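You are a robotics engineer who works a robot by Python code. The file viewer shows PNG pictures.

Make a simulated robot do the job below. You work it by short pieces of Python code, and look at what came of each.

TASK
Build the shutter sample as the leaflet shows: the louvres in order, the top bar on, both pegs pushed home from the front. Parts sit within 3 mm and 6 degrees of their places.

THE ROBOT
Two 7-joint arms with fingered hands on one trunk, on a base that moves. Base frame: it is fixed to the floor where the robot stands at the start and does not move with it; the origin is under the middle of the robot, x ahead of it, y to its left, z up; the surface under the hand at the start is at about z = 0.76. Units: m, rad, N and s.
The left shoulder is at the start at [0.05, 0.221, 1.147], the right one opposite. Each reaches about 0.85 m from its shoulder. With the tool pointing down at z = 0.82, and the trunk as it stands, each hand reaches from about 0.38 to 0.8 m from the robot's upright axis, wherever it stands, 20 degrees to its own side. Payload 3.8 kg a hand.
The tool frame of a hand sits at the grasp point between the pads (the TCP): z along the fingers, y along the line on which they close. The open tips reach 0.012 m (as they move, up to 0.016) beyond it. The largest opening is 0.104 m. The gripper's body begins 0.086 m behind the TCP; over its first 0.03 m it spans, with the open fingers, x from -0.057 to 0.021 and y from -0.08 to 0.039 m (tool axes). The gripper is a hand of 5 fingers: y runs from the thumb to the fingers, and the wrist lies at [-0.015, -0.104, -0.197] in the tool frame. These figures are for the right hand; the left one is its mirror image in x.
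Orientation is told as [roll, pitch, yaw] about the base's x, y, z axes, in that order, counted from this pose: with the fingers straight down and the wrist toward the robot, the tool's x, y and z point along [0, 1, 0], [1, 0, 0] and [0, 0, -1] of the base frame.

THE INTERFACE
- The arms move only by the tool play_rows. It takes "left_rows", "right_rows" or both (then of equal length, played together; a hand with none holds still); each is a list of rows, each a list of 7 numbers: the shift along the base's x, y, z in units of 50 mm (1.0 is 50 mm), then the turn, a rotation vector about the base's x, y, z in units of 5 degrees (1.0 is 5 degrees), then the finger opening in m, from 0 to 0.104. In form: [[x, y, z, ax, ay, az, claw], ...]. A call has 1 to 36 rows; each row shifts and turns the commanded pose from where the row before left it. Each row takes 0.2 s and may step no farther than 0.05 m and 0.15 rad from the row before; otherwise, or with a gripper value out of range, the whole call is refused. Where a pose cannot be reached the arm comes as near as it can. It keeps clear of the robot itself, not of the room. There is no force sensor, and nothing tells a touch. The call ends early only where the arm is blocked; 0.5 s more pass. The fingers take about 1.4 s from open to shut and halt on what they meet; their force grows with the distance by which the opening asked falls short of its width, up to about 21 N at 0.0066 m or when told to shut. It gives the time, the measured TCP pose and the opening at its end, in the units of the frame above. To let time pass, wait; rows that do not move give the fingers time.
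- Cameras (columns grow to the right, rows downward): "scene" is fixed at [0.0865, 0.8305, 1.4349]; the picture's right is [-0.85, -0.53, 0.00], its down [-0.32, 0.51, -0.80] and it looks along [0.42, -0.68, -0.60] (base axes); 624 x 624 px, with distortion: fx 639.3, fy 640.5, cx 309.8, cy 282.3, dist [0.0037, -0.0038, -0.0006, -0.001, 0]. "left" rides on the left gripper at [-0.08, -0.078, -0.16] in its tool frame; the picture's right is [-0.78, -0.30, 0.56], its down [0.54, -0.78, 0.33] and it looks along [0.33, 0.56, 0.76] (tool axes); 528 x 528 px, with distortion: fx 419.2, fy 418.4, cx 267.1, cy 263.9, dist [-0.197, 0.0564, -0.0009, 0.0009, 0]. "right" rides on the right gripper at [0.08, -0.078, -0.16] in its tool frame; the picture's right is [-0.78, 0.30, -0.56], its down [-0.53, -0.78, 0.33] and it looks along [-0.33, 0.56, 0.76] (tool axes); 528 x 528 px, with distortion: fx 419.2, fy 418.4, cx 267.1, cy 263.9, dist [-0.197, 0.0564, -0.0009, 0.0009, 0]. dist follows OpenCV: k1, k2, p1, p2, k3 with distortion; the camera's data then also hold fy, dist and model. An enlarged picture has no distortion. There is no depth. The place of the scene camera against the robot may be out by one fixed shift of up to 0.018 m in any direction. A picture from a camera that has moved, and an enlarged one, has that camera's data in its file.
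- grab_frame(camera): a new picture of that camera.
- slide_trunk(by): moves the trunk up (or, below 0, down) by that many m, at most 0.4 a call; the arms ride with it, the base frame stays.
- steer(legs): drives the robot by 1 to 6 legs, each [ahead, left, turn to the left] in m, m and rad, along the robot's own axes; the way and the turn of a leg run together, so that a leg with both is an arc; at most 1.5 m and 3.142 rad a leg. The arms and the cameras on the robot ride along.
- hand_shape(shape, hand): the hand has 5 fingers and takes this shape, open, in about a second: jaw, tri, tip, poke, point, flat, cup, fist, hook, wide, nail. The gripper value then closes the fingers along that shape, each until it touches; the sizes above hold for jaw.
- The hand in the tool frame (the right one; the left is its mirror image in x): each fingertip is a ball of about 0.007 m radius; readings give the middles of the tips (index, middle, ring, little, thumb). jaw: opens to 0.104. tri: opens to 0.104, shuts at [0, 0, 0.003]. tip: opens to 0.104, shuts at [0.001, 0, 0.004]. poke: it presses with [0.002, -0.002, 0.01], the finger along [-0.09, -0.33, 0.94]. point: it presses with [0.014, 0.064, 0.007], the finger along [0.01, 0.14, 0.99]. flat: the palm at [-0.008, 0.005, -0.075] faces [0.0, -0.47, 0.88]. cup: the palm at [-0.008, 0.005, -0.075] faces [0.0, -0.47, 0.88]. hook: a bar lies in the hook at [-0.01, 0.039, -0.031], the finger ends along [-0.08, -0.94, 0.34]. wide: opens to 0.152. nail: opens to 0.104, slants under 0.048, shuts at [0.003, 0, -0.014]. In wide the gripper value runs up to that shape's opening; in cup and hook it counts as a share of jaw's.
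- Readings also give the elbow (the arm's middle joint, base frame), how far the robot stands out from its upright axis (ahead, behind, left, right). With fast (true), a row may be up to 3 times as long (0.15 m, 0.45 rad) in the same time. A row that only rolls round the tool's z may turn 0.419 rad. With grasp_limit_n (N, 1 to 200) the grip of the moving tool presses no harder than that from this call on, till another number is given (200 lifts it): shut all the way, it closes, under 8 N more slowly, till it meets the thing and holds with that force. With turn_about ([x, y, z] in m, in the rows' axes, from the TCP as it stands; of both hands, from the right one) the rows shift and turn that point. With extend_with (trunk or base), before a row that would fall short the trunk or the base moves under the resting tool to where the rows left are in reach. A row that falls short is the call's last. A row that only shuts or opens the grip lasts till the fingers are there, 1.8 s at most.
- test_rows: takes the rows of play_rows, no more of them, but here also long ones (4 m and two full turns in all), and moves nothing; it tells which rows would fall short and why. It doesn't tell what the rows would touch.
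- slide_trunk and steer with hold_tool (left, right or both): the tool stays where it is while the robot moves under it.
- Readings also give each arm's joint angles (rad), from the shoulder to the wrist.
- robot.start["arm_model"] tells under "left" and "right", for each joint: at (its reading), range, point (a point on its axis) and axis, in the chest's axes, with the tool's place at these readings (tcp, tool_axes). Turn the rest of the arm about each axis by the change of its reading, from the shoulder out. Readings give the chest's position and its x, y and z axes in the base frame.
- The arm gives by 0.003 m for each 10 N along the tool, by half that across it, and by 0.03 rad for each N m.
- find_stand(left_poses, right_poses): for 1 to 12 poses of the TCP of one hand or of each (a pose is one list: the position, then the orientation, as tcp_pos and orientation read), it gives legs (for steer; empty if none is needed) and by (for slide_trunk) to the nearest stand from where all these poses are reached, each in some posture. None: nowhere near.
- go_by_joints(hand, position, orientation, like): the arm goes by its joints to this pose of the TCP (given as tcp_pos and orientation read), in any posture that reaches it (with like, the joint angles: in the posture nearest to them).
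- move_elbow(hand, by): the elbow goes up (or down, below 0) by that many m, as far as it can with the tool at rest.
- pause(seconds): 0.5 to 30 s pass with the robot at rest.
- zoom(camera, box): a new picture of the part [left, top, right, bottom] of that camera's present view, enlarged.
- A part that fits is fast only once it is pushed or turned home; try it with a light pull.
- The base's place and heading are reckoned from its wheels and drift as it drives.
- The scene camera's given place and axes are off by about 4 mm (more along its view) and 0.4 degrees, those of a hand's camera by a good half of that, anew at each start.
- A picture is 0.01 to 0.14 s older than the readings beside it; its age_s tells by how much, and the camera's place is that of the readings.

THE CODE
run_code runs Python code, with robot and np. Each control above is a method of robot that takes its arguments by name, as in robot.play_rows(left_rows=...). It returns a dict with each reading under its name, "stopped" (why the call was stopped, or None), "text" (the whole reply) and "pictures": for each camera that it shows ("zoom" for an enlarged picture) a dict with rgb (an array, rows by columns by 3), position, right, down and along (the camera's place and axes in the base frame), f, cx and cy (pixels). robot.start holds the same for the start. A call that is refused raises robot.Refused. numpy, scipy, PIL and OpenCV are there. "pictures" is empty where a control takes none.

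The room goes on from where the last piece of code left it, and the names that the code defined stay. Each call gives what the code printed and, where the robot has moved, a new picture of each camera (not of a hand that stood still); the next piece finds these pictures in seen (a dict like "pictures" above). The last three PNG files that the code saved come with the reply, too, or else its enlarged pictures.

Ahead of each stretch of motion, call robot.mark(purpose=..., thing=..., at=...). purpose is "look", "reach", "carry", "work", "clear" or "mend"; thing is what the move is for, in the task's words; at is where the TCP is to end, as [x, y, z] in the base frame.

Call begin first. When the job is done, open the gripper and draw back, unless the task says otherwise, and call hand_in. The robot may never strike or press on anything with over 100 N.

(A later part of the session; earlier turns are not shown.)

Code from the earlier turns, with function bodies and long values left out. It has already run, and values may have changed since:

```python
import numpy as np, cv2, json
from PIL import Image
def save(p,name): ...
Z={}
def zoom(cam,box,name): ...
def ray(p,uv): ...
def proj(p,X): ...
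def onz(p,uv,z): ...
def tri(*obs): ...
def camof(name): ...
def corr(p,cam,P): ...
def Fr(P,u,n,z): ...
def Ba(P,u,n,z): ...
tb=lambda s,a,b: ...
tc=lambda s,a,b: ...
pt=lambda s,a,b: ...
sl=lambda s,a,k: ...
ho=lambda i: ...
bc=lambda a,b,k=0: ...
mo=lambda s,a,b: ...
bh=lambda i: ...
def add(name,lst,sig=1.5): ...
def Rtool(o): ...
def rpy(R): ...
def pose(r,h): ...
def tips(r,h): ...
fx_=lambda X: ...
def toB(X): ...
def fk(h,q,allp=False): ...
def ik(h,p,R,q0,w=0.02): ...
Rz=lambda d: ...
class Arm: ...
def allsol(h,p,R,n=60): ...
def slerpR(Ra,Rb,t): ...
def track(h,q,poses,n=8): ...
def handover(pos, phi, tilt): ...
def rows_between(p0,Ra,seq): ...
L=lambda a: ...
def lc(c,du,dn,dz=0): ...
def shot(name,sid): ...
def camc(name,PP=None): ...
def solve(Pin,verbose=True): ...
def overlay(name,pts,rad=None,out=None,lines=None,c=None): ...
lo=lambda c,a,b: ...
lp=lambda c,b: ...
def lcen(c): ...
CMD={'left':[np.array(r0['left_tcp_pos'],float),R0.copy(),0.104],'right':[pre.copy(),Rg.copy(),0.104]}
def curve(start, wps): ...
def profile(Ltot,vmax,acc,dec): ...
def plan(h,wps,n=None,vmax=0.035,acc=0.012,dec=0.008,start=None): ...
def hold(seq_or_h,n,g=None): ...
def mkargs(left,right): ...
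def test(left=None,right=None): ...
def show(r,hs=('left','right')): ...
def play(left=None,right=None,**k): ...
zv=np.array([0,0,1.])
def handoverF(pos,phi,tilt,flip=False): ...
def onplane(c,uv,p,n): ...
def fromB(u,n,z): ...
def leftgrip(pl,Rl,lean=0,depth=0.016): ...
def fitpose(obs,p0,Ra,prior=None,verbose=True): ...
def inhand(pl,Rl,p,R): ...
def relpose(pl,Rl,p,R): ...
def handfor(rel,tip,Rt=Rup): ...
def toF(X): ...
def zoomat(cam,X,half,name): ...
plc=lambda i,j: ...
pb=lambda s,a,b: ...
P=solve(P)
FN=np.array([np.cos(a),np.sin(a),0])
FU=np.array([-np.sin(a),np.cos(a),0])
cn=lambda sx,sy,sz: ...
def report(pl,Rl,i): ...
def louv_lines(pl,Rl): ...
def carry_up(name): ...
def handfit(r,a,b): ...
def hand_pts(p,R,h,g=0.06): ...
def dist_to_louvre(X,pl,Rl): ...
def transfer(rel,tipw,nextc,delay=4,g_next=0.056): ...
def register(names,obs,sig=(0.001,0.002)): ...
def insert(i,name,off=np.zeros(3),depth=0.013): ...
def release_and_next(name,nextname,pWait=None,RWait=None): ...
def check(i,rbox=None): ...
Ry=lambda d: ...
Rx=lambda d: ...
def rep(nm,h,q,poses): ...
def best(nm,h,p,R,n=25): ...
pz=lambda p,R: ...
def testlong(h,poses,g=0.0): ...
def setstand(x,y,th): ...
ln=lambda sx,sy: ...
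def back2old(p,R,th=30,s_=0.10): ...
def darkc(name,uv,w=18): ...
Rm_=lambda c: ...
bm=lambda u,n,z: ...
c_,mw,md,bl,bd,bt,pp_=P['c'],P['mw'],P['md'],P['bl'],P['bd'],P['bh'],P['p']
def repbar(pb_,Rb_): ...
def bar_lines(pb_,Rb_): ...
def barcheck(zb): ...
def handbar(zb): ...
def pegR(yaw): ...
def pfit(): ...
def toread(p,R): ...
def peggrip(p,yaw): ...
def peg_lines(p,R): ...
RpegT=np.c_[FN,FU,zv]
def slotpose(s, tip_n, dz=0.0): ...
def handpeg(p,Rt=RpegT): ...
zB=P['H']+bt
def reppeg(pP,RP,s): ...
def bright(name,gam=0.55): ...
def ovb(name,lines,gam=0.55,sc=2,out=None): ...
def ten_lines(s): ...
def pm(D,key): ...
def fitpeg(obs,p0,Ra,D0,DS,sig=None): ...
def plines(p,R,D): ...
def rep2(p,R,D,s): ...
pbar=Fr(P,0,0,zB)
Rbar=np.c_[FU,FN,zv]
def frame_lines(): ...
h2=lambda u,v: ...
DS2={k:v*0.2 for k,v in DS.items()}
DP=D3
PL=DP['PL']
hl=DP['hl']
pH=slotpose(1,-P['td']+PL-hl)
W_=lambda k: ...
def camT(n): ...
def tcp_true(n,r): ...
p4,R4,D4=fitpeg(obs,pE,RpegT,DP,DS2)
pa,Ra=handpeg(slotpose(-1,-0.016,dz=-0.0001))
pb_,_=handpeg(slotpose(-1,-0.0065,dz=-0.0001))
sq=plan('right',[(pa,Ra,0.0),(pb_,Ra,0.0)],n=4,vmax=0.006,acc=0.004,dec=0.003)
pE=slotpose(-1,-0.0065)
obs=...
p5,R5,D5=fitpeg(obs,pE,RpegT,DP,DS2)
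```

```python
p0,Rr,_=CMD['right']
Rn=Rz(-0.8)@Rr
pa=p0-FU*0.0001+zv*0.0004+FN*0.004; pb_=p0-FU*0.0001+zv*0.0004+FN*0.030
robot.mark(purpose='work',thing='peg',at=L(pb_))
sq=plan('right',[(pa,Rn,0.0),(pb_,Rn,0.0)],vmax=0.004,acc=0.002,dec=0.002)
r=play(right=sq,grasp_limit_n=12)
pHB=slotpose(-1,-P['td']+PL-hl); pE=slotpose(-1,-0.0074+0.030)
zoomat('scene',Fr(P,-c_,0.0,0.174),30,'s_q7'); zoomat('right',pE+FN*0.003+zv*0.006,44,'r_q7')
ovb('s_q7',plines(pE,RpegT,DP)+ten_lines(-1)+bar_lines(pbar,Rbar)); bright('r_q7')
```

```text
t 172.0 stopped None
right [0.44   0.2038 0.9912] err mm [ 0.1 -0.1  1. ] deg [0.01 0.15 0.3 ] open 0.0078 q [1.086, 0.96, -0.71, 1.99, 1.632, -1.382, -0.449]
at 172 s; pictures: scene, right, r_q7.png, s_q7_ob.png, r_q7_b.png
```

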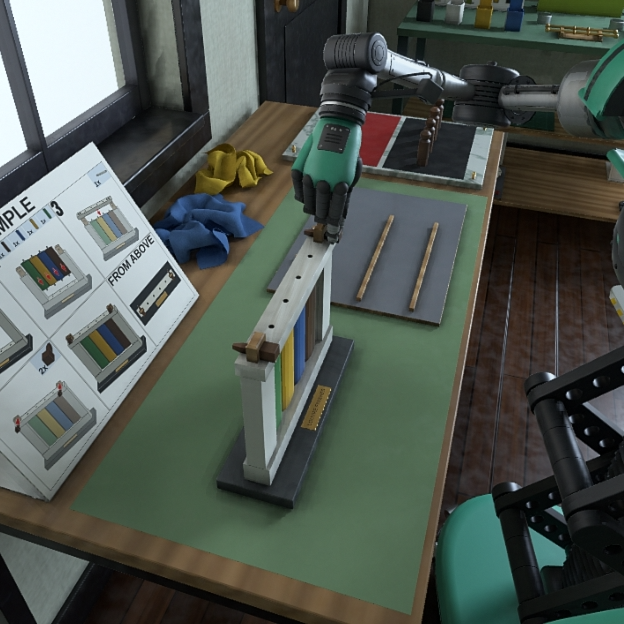

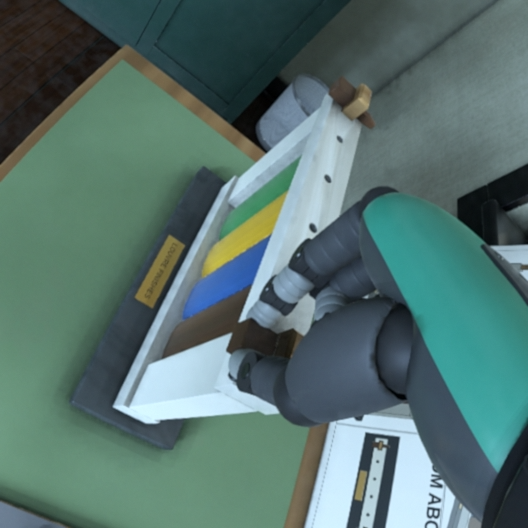

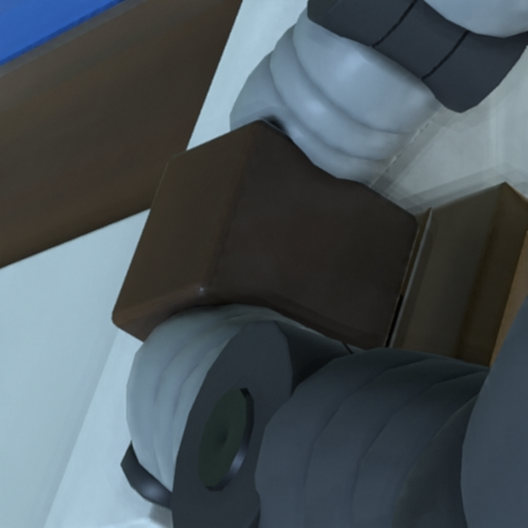

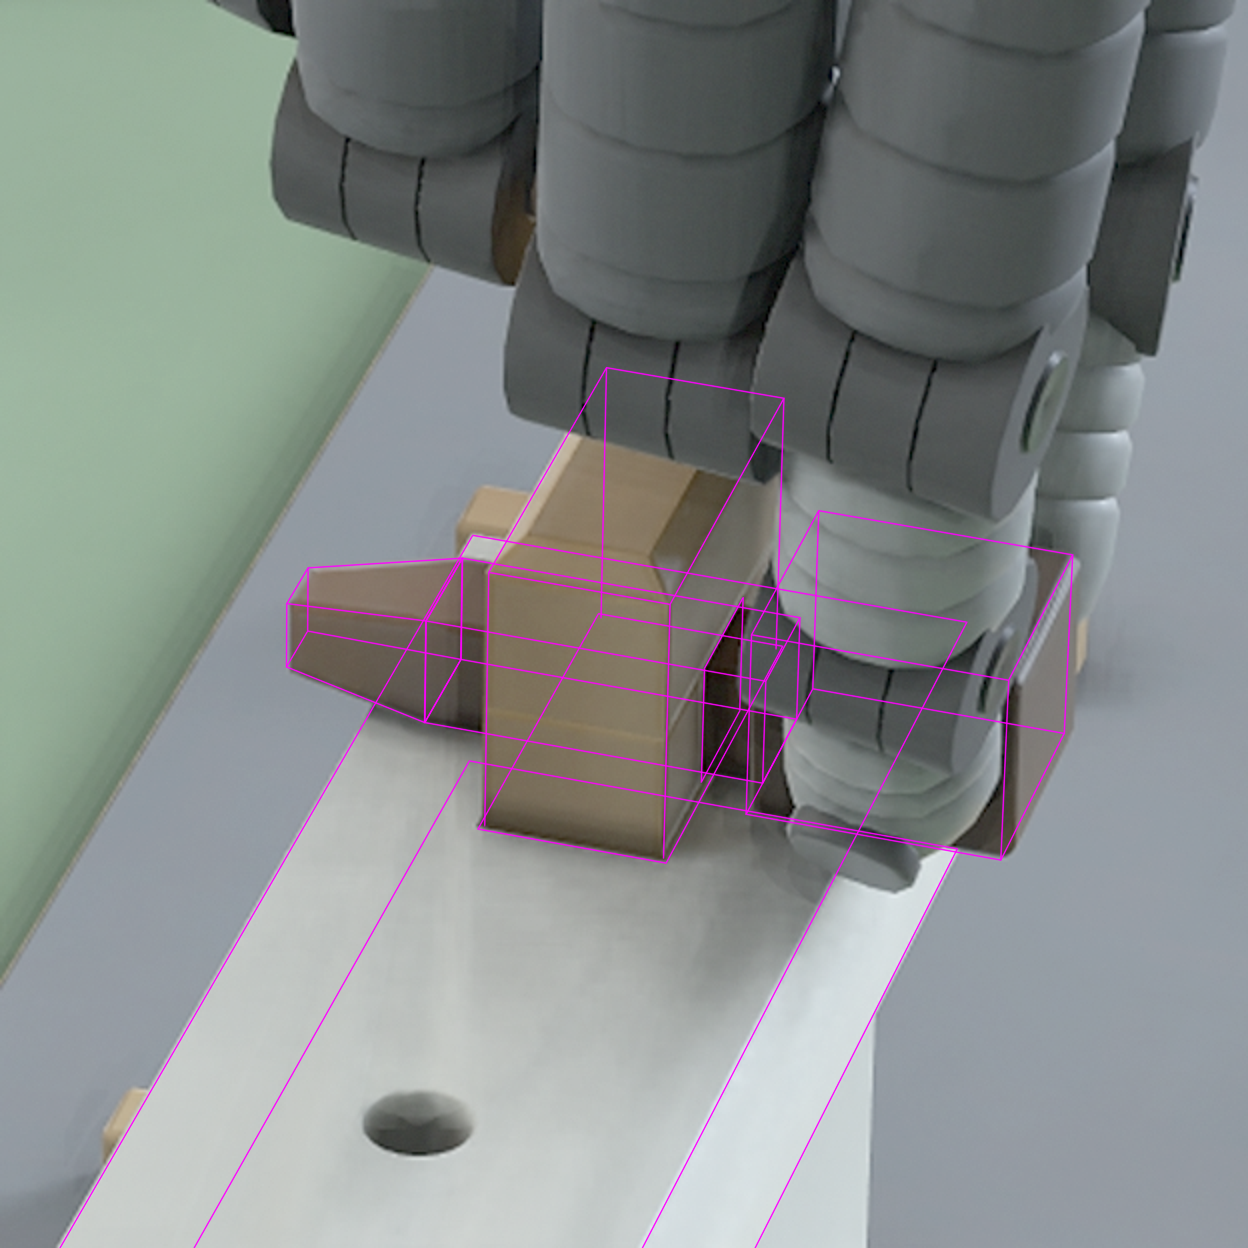

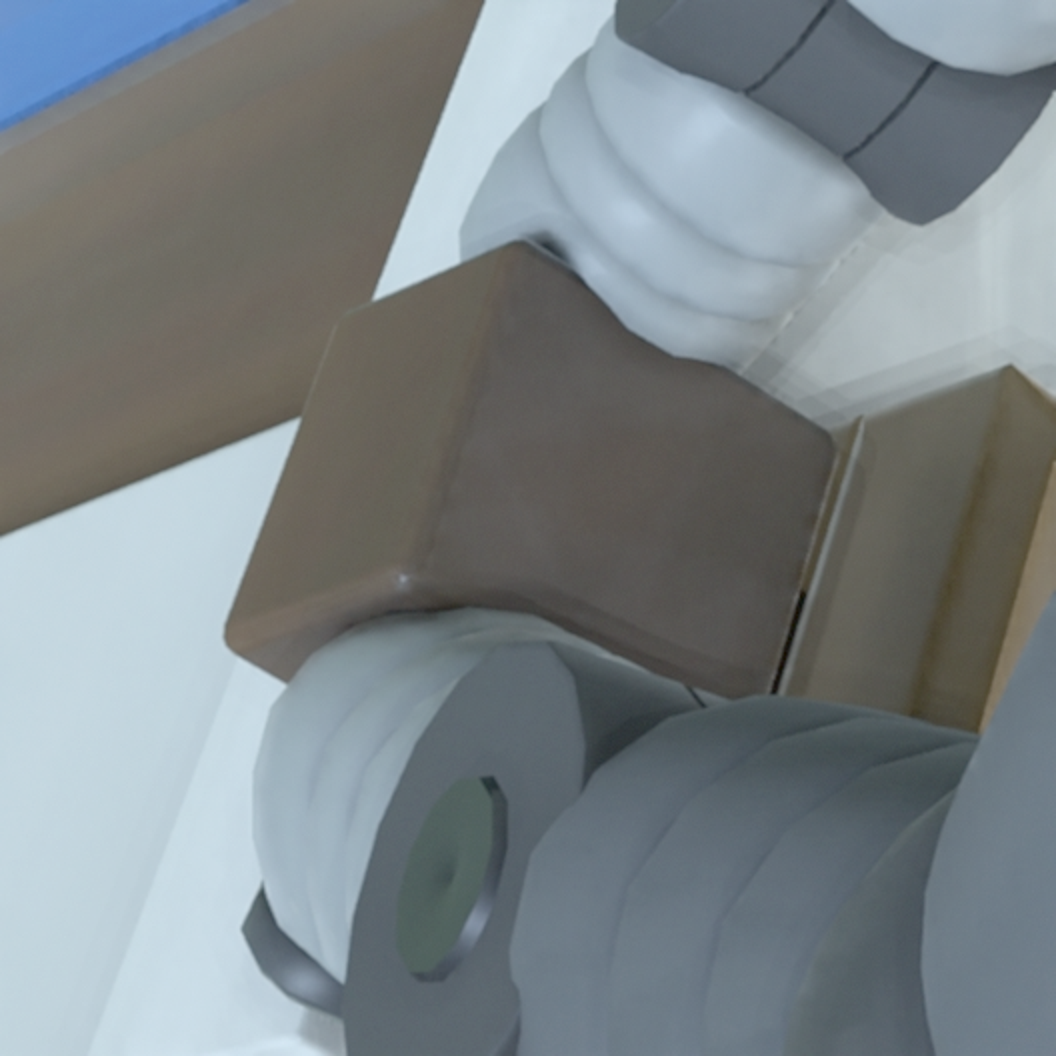

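```python
p0,Rr,_=CMD['right']
pb_=p0+FN*0.0060
robot.mark(purpose='work',thing='peg',at=L(pb_))
sq=plan('right',[(pb_,Rr,0.0)],vmax=0.0016,acc=0.0016,dec=0.001)
r=play(right=sq,grasp_limit_n=12)
zoomat('scene',Fr(P,-c_,0.0,0.174),30,'s_q8'); zoom('right',[215,300,303,388],'r_q8')
pq=pb_-FN*0.0024
robot.mark(purpose='work',thing='peg',at=L(pq))
r=play(right=[(pb_-FN*0.0013,Rr,0.0),(pq,Rr,0.0)],grasp_limit_n=12)
zoomat('scene',Fr(P,-c_,0.0,0.174),30,'s_q9'); zoom('right',[215,300,303,388],'r_q9')
ovb('s_q8',plines(pHB,RpegT,DP)+ten_lines(-1)); ovb('s_q9',plines(pHB,RpegT,DP)+ten_lines(-1))
g=lambda n:(255*(Z[n]['rgb']/255.)**0.55).astype(np.uint8)
Image.fromarray(np.hstack([g('r_q8'),g('r_q9')])).save('r_cmp.png')
```

```text
t 173.1 stopped None
right [0.4429 0.2053 0.9899] err mm [-2.8 -0.2 -0.3] deg [0.12 0.18 0.3 ] open 0.0078 q [1.091, 0.949, -0.712, 1.969, 1.632, -1.386, -0.463]
t 173.7 stopped None
right [0.4427 0.2054 0.9898] err mm [-0.7  0.5 -0.4] deg [0.15 0.07 0.29] open 0.0078 q [1.091, 0.951, -0.712, 1.972, 1.63, -1.386, -0.459]
at 174 s; pictures: scene, right, s_q8_ob.png, s_q9_ob.png, r_cmp.png
```

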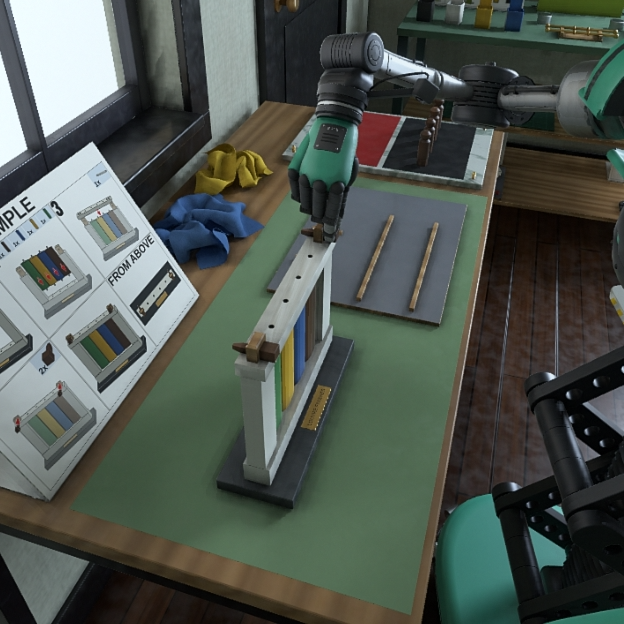

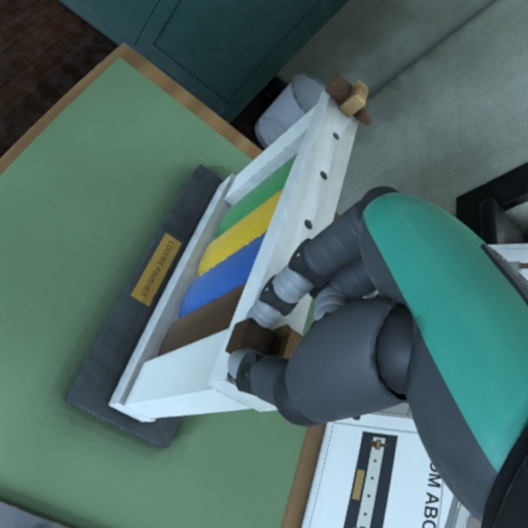

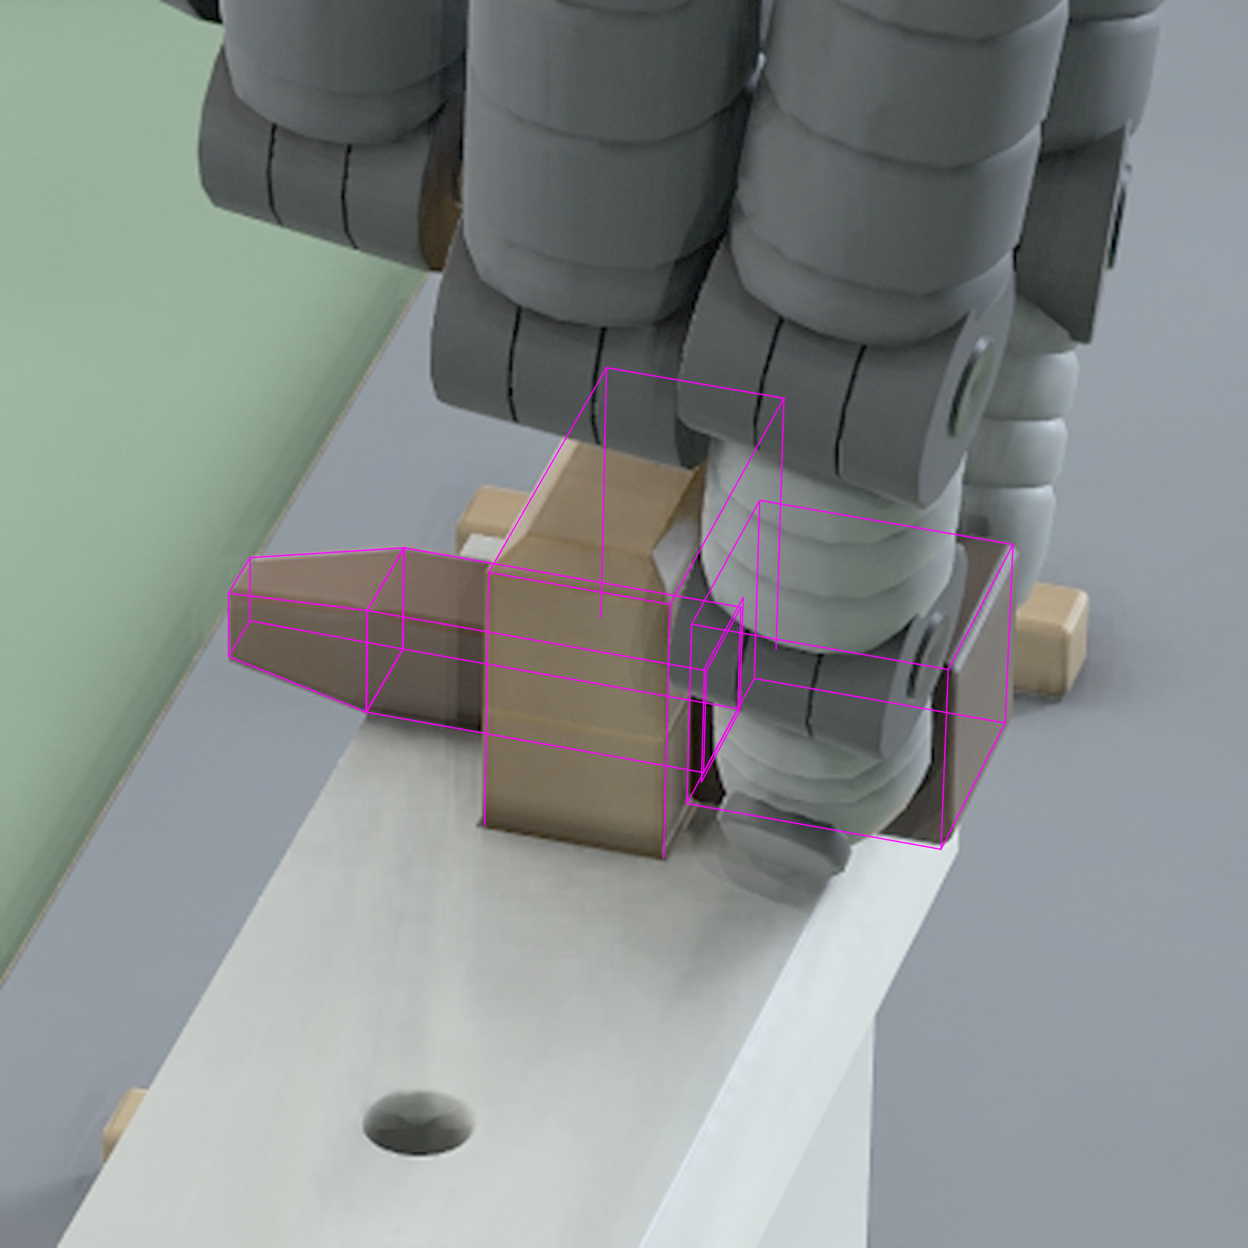

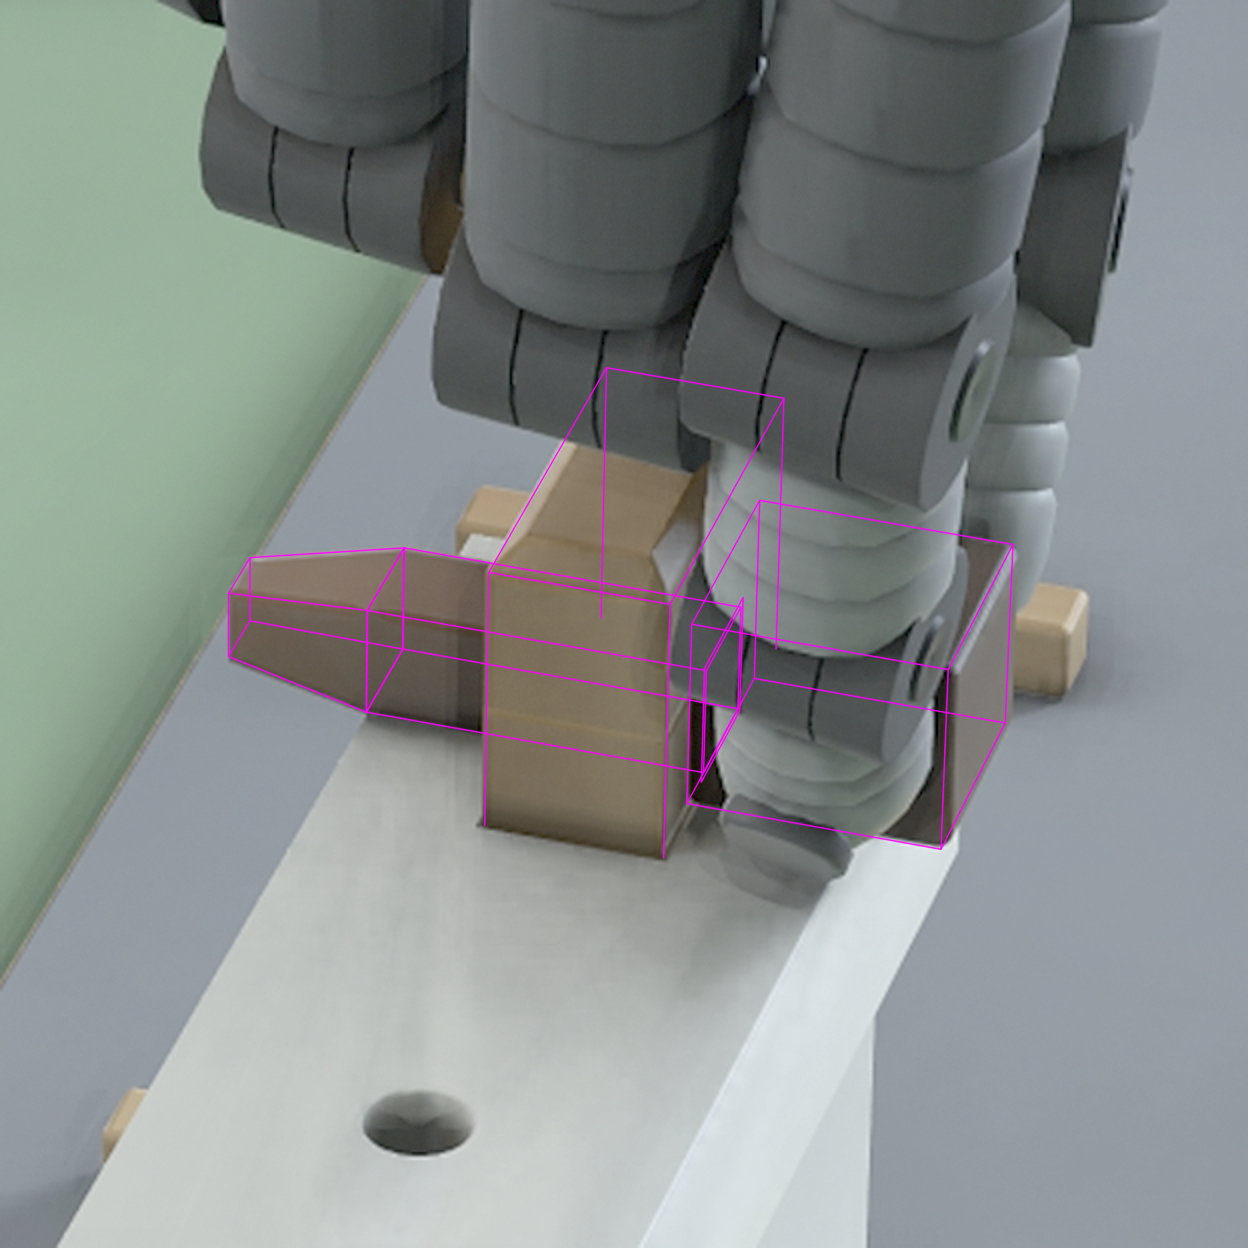

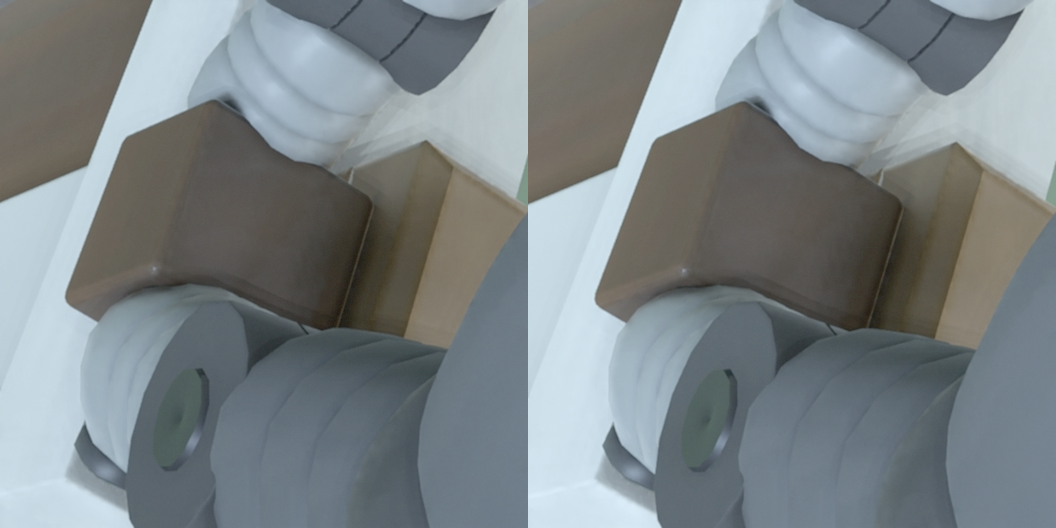

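```python
p0,Rr,_=CMD['right']
pr=p0+FN*0.0005
w1=pr+zv*0.045-FN*0.008
pf=pr+zv*0.085-FN*0.085-FU*0.08
sq=[(pr,Rr,0.012),(pr,Rr,0.026)]
sq2=plan('right',[(w1,Rr,0.026,0.025),(pf,Rz(-12)@Rr,0.06)],vmax=0.035,acc=0.010,dec=0.009,start=sq[-1])
kw,_=mkargs(None,sq+sq2); t=robot.test_rows(**kw)['text']; print(t)
if t.startswith('every row'):
    robot.mark(purpose='clear',thing='peg',at=L(pf))
    r=play(right=sq+sq2)
    zoomat('scene',Fr(P,-c_,0.0,0.174),32,'s_e1'); zoomat('scene',Fr(P,c_,0.0,0.174),40,'s_e2'); zoomat('scene',Fr(P,0,0.0,0.07),160,'s_e3')
    ovb('s_e1',plines(pHB,RpegT,DP)+ten_lines(-1)+bar_lines(pbar,Rbar)); ovb('s_e2',plines(pH,RpegT,DP)+ten_lines(1)+bar_lines(pbar,Rbar)); bright('s_e3',0.8)
```

```text
every row is in reach
right fingertips at the last pose, as now bent (base frame): [[0.38, 0.117, 1.071], [0.388, 0.102, 1.133], [0.405, 0.101, 1.142], [0.417, 0.1, 1.147], [0.381, 0.092, 1.072]]
t 177.2 stopped None
right [0.382  0.1056 1.0746] err mm [ 0.  -0.4 -0.6] deg [ 0.1   0.03 -0.08] open 0.0594 q [0.997, 1.447, -0.38, 2.332, 1.951, -1.307, -0.202]
at 177 s; pictures: scene, right, s_e1_ob.png, s_e2_ob.png, s_e3_b.png
```

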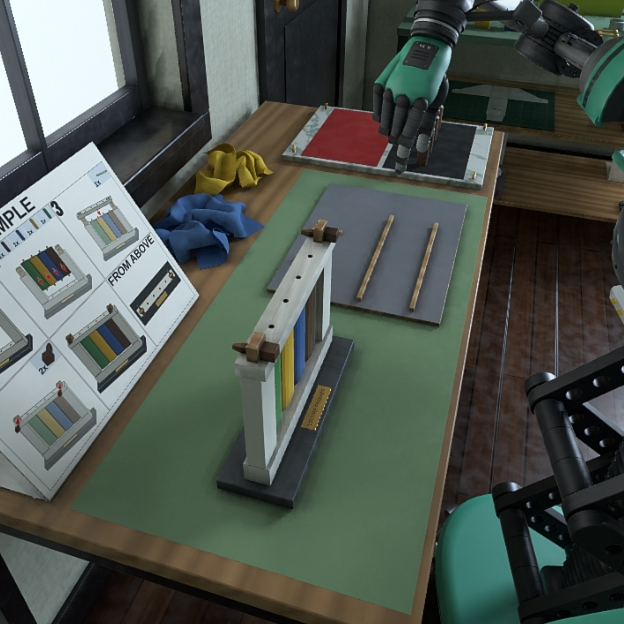

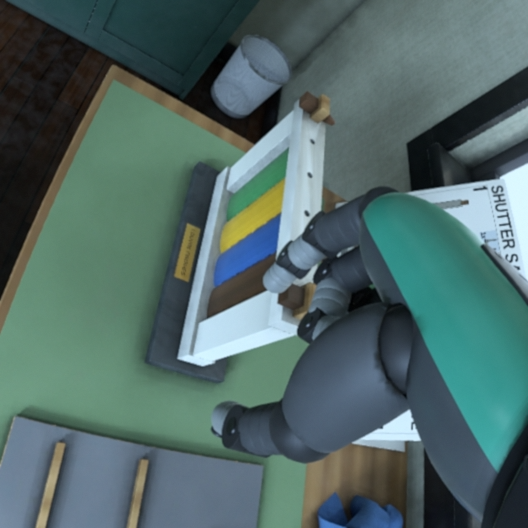

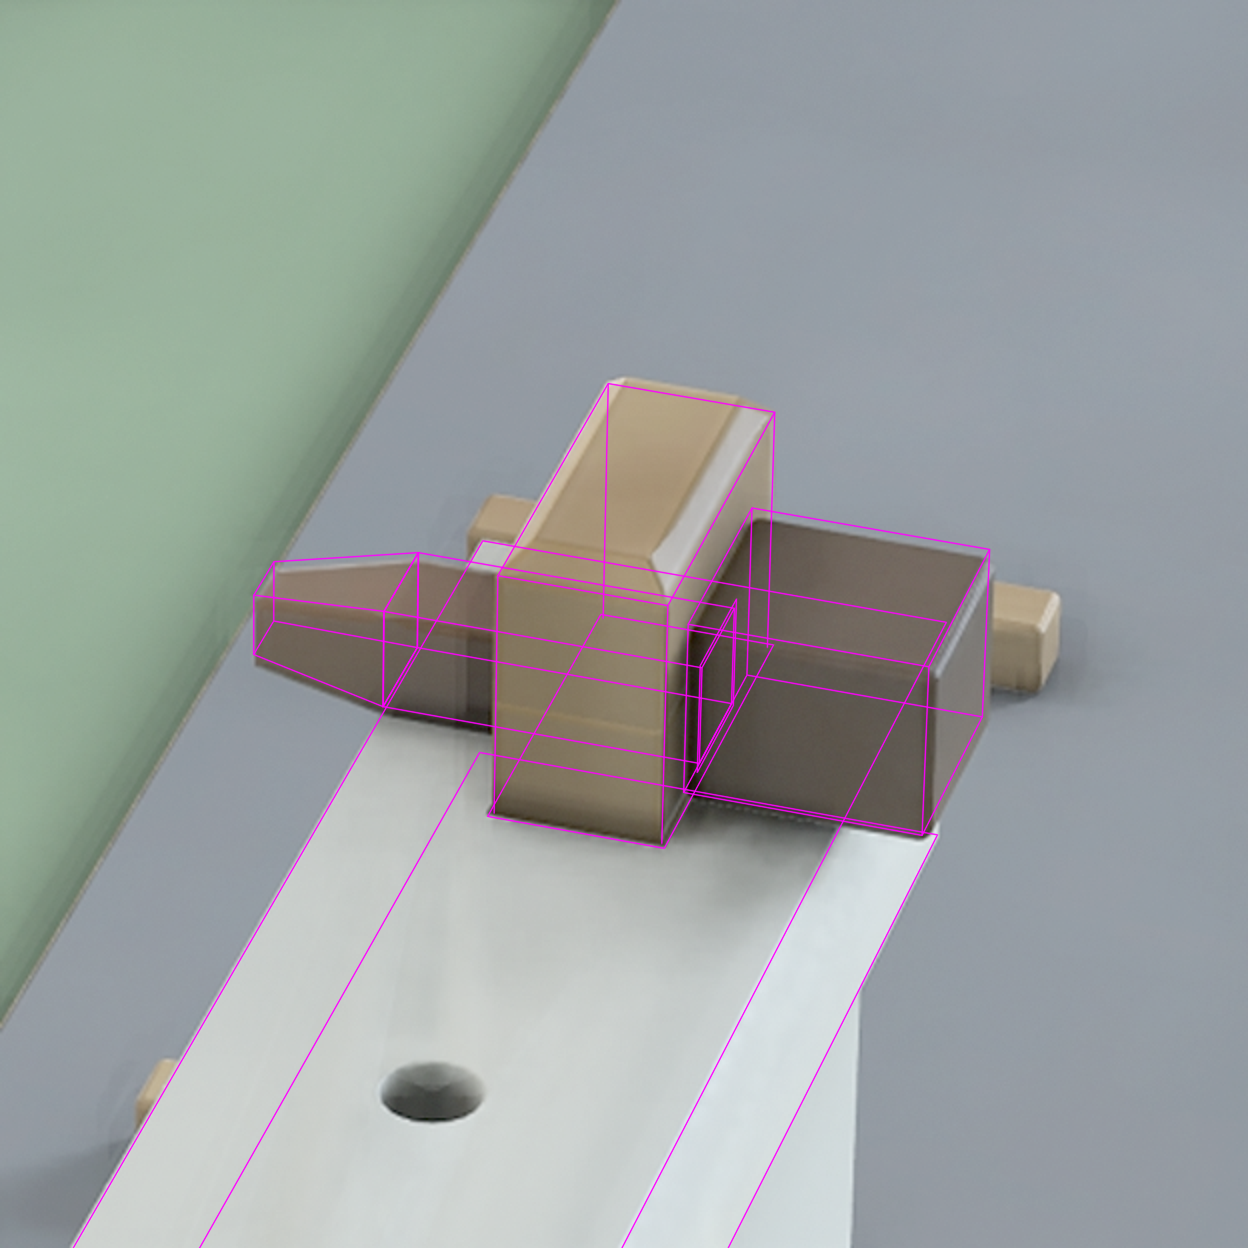

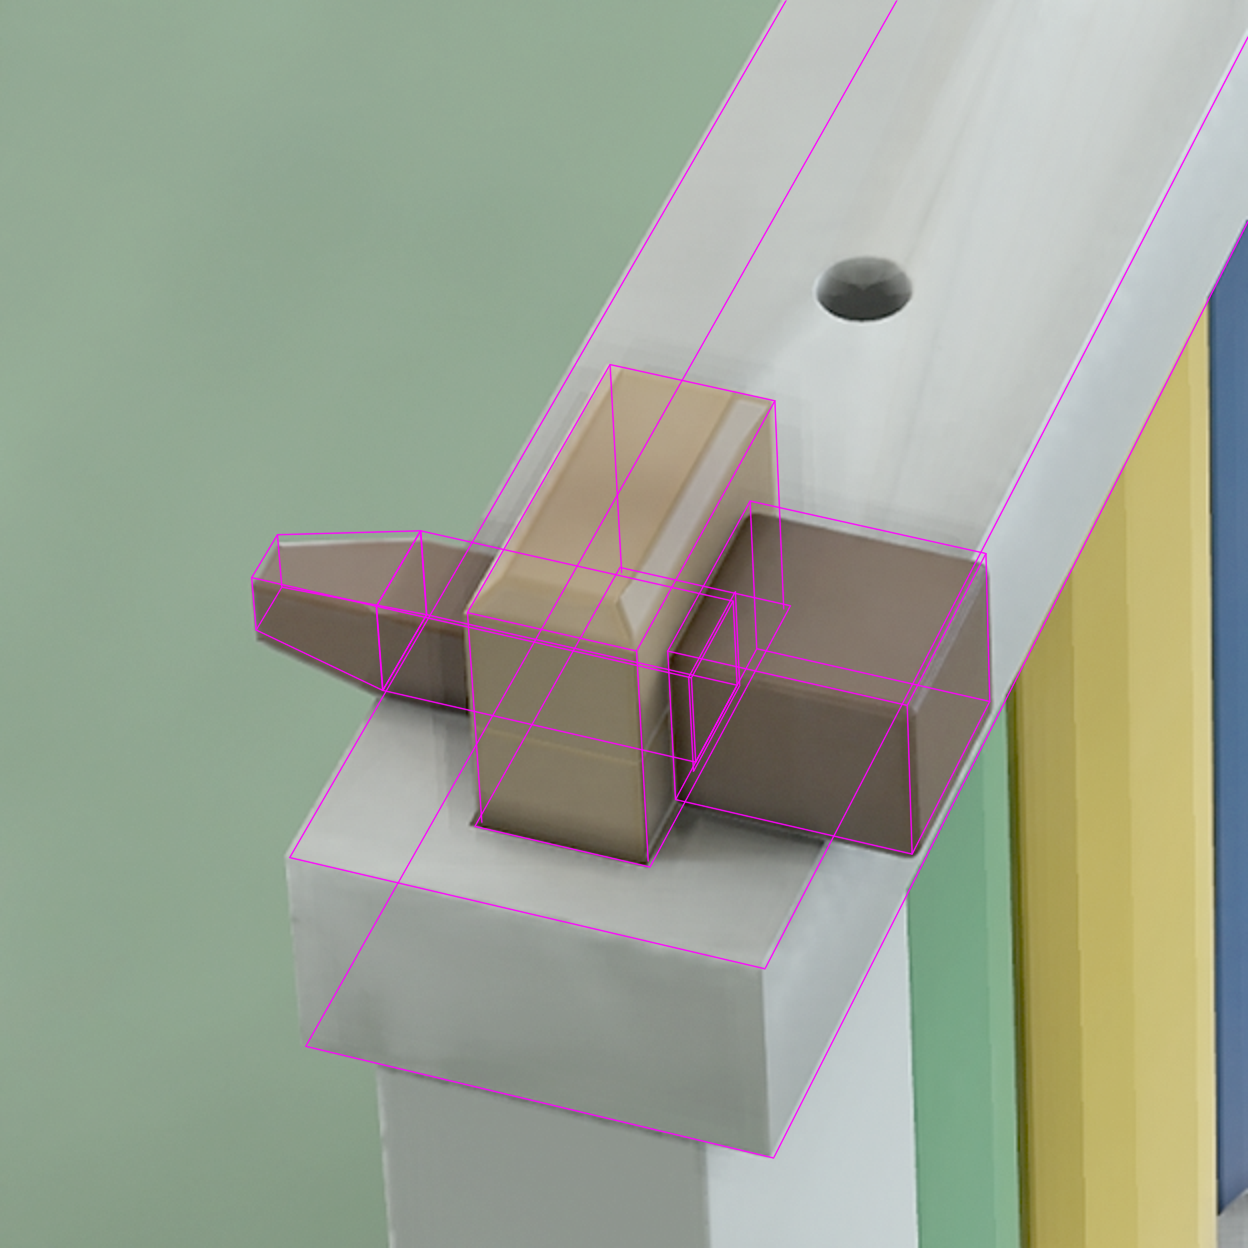

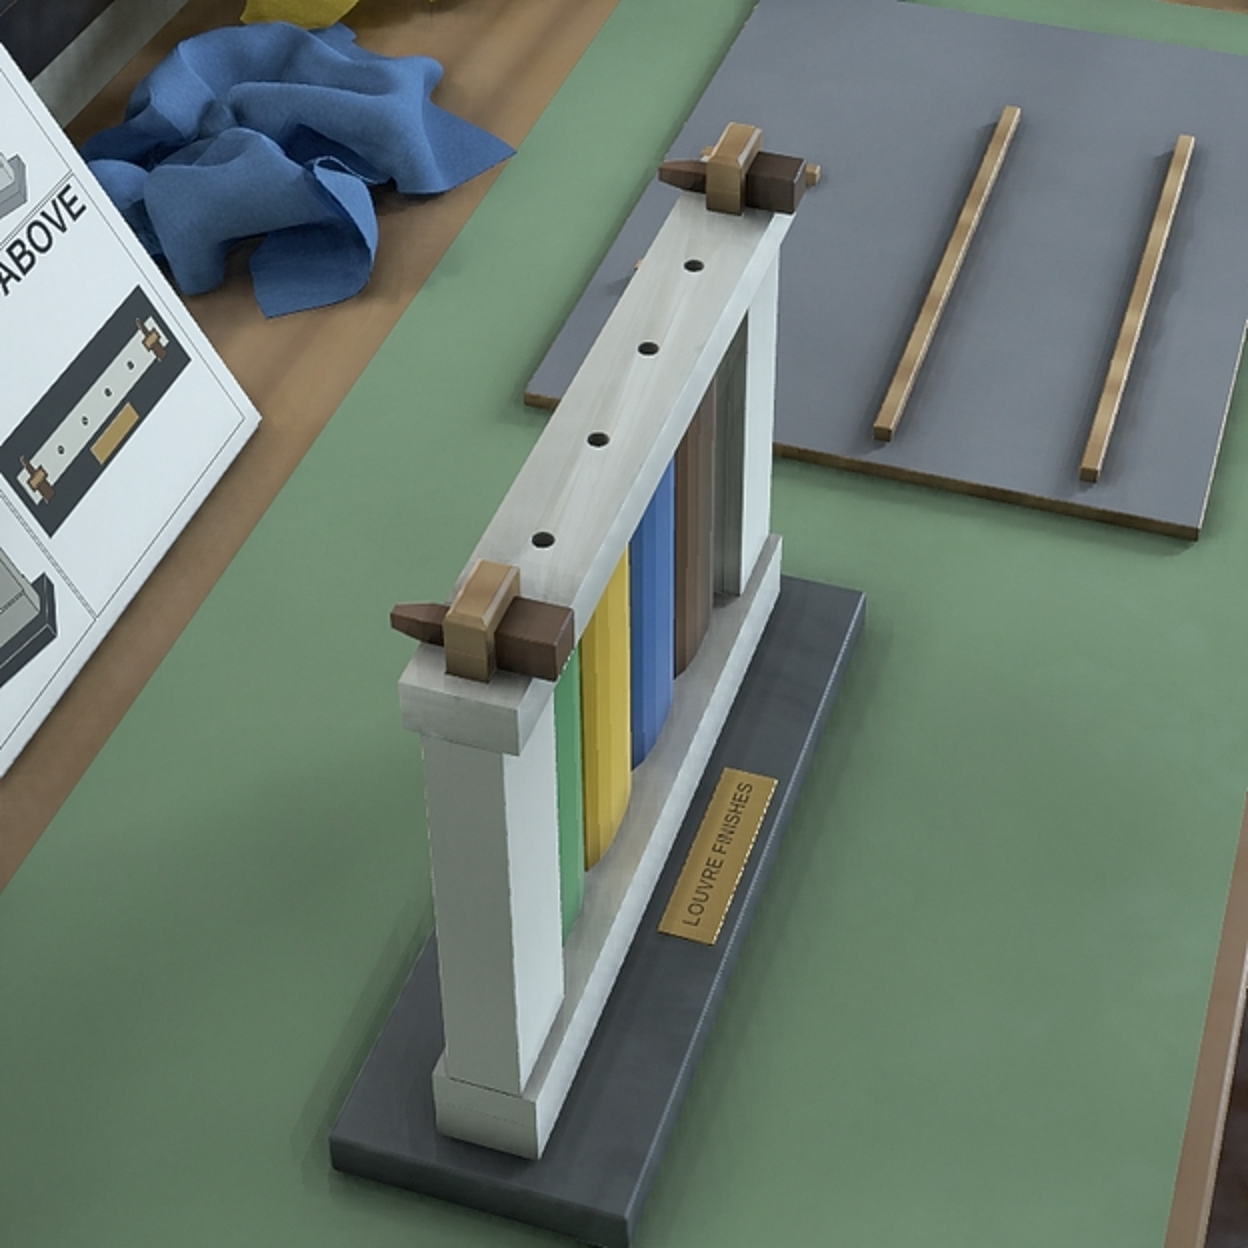

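```python
zoomat('scene',Fr(P,0,-0.005,0.01),60,'s_e4'); 
zoom('right',[170,130,330,330],'r_e1') if False else zoom('right',[150,140,350,340],'r_e1')
zoom('scene',[0,140,230,370],'s_leafA'); zoom('scene',[0,280,230,510],'s_leafB')
a=np.hstack([Z['s_leafA']['rgb'],Z['s_leafB']['rgb']]); Image.fromarray(a.astype(np.uint8)).save('leaf_final.png')
bright('s_e4',0.8); bright('r_e1',0.8)
```

```text
at 177 s; pictures: leaf_final.png, s_e4_b.png, r_e1_b.png
```

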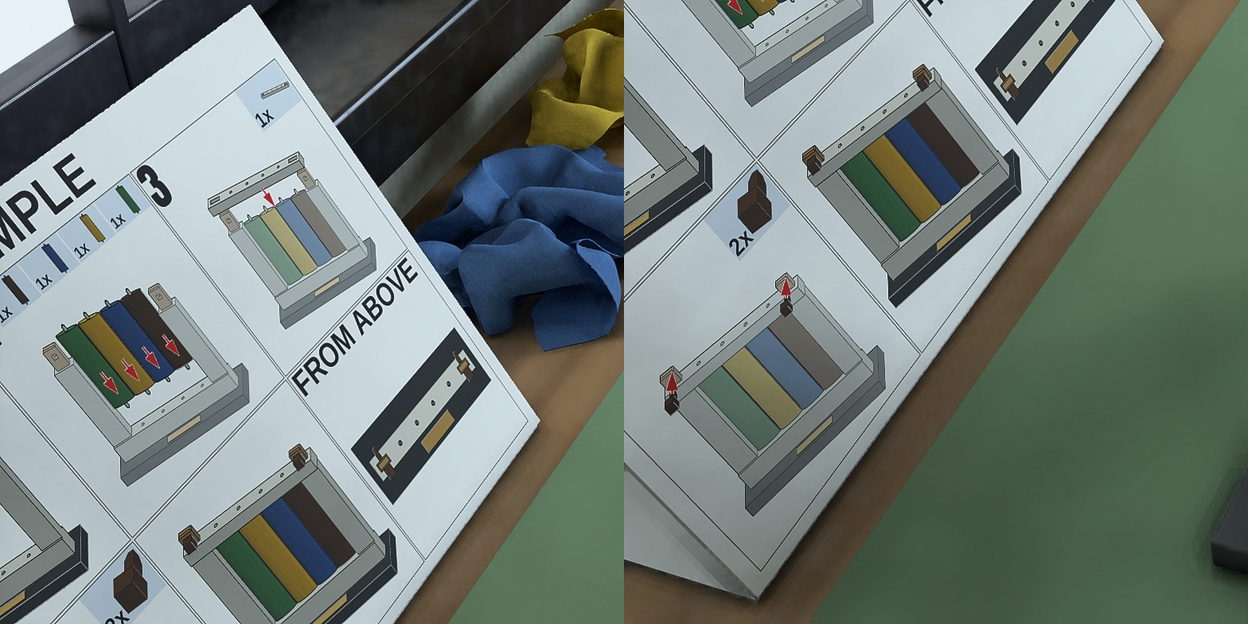

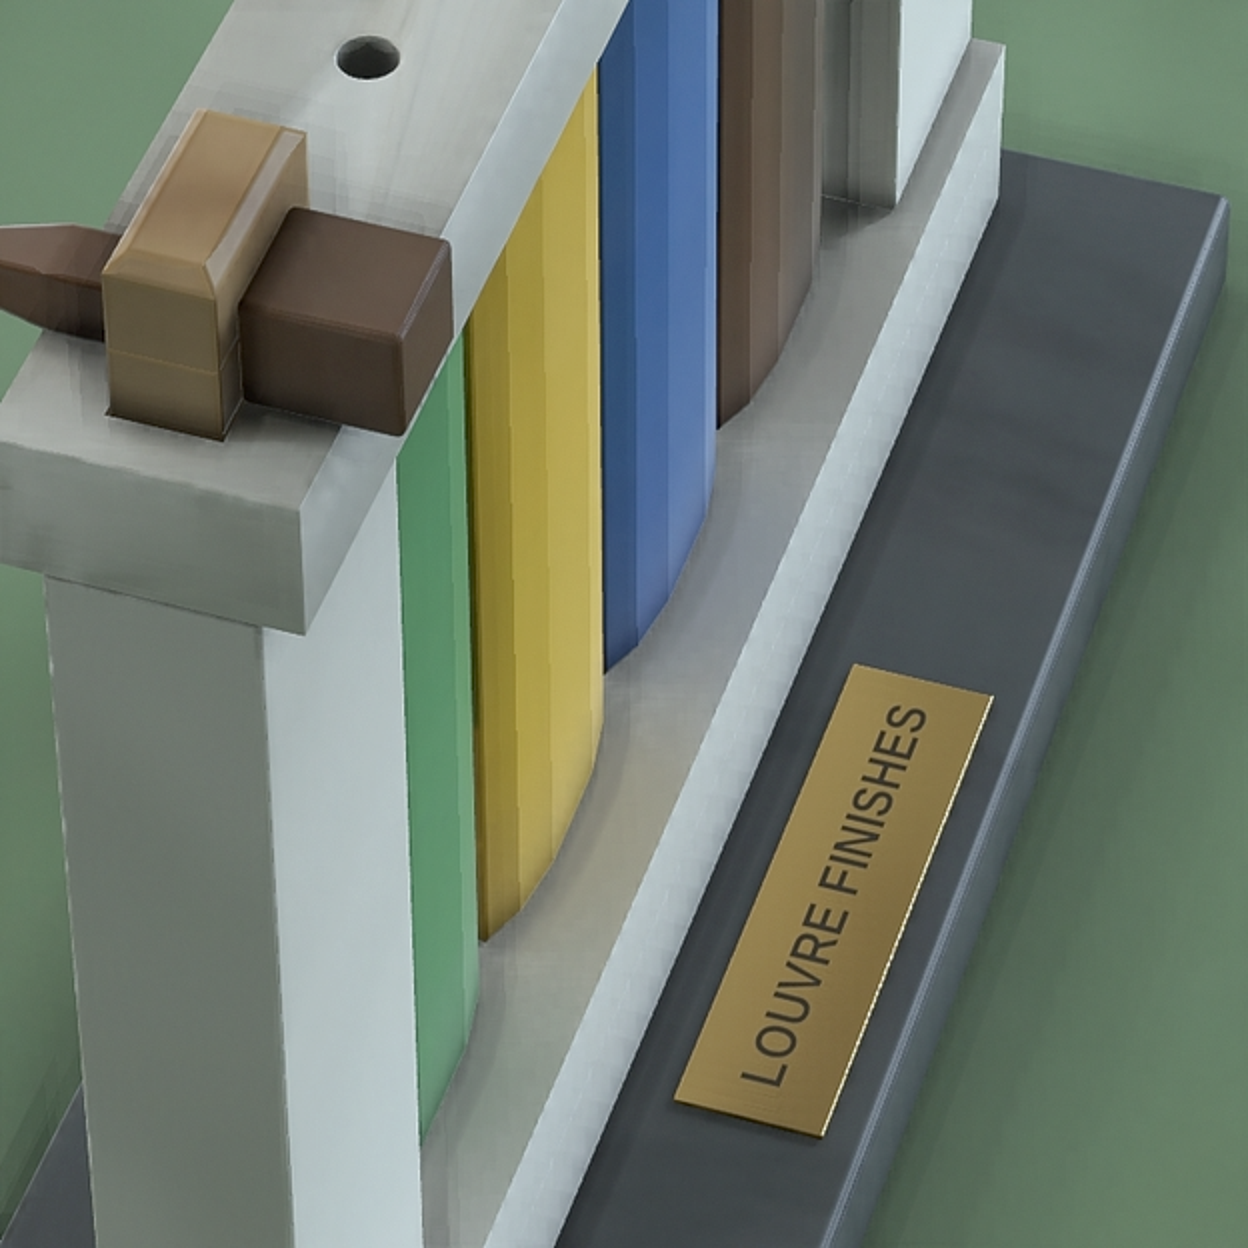

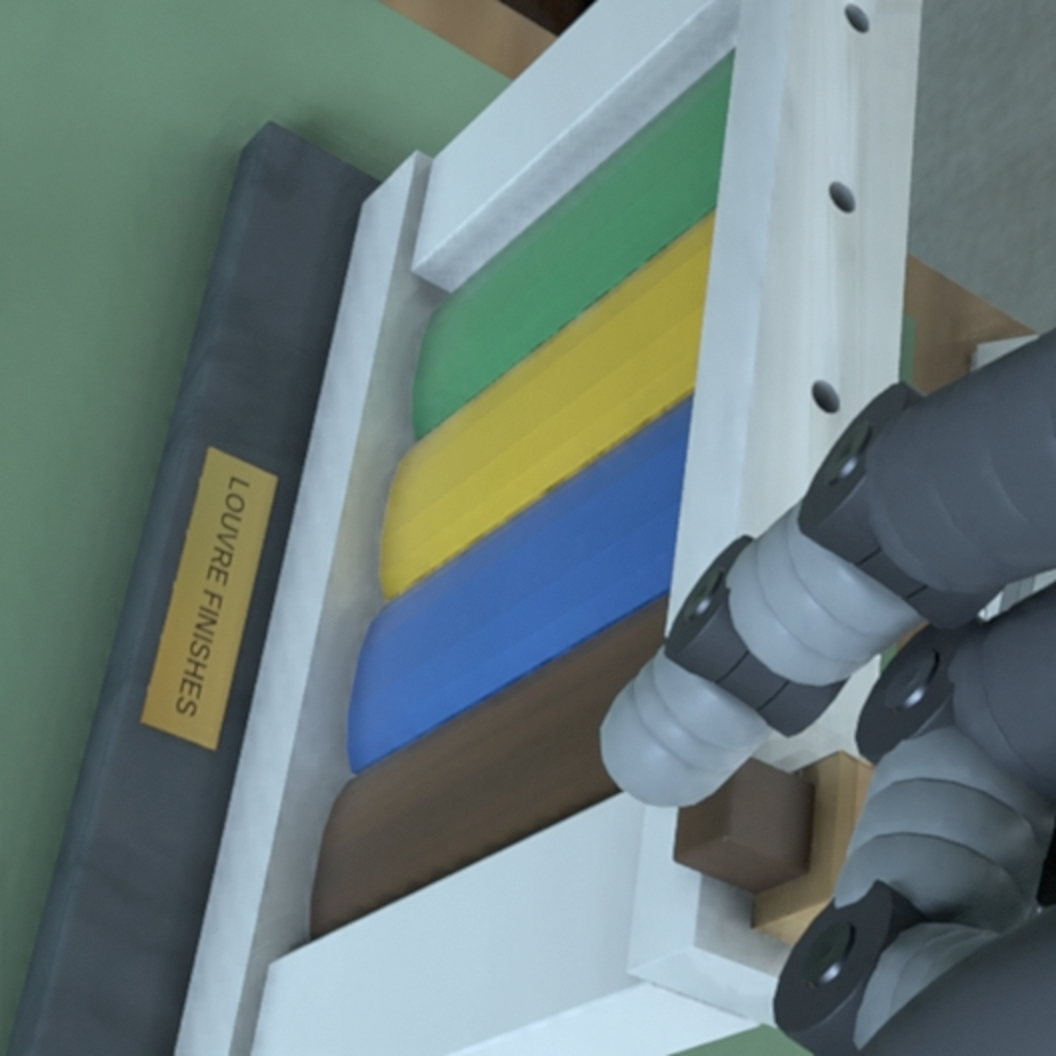

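```python
ls=[]
for i in range(4):
    ls+=[l for l in louv_lines(Fr(P,(i-1.5)*P['p'],0,0.074),np.c_[FU,-FN,zv])[:12]]
ovb('s_e4',ls,gam=0.8)
register(['r_e1'],[('r_e1',pb(-1,1,-1),h2(270,964)),('r_e1',pb(1,-1,-1),h2(412,270)),('r_e1',pb(1,1,-1),h2(434,159)),('r_e1',plc(0,1),h2(215,751)),('r_e1',plc(0,0),h2(141,721)),('r_e1',plc(1,1),h2(278,477)),('r_e1',plc(1,0),h2(209,447)),
 ('r_e1',Fr(P,1.5*P['p'],0,zB),h2(857,18)),('r_e1',Fr(P,0.5*P['p'],0,zB),h2(841,197)),('r_e1',Fr(P,-0.5*P['p'],0,zB),h2(825,396)),('r_e1',Fr(P,-bl,-bd,zB-bt),h2(627,971))],sig=(0.002,0.006))
ovb('r_e1',ls,gam=0.8)
```

```text
register [ 0.1  0.4  1.4  5.6 -3.4 -3.4] res [ 0.2 -0.4 -0.7  0.8 -0.3  0.3  0.3 -0.8  0.3 -0.1 -0.2 -0.   0.4 -0.6 -0.5  0.   0.2 -0.2  0.2  0.1  0.   0.7]
at 177 s; pictures: s_e4_ob.png, r_e1_ob.png
```

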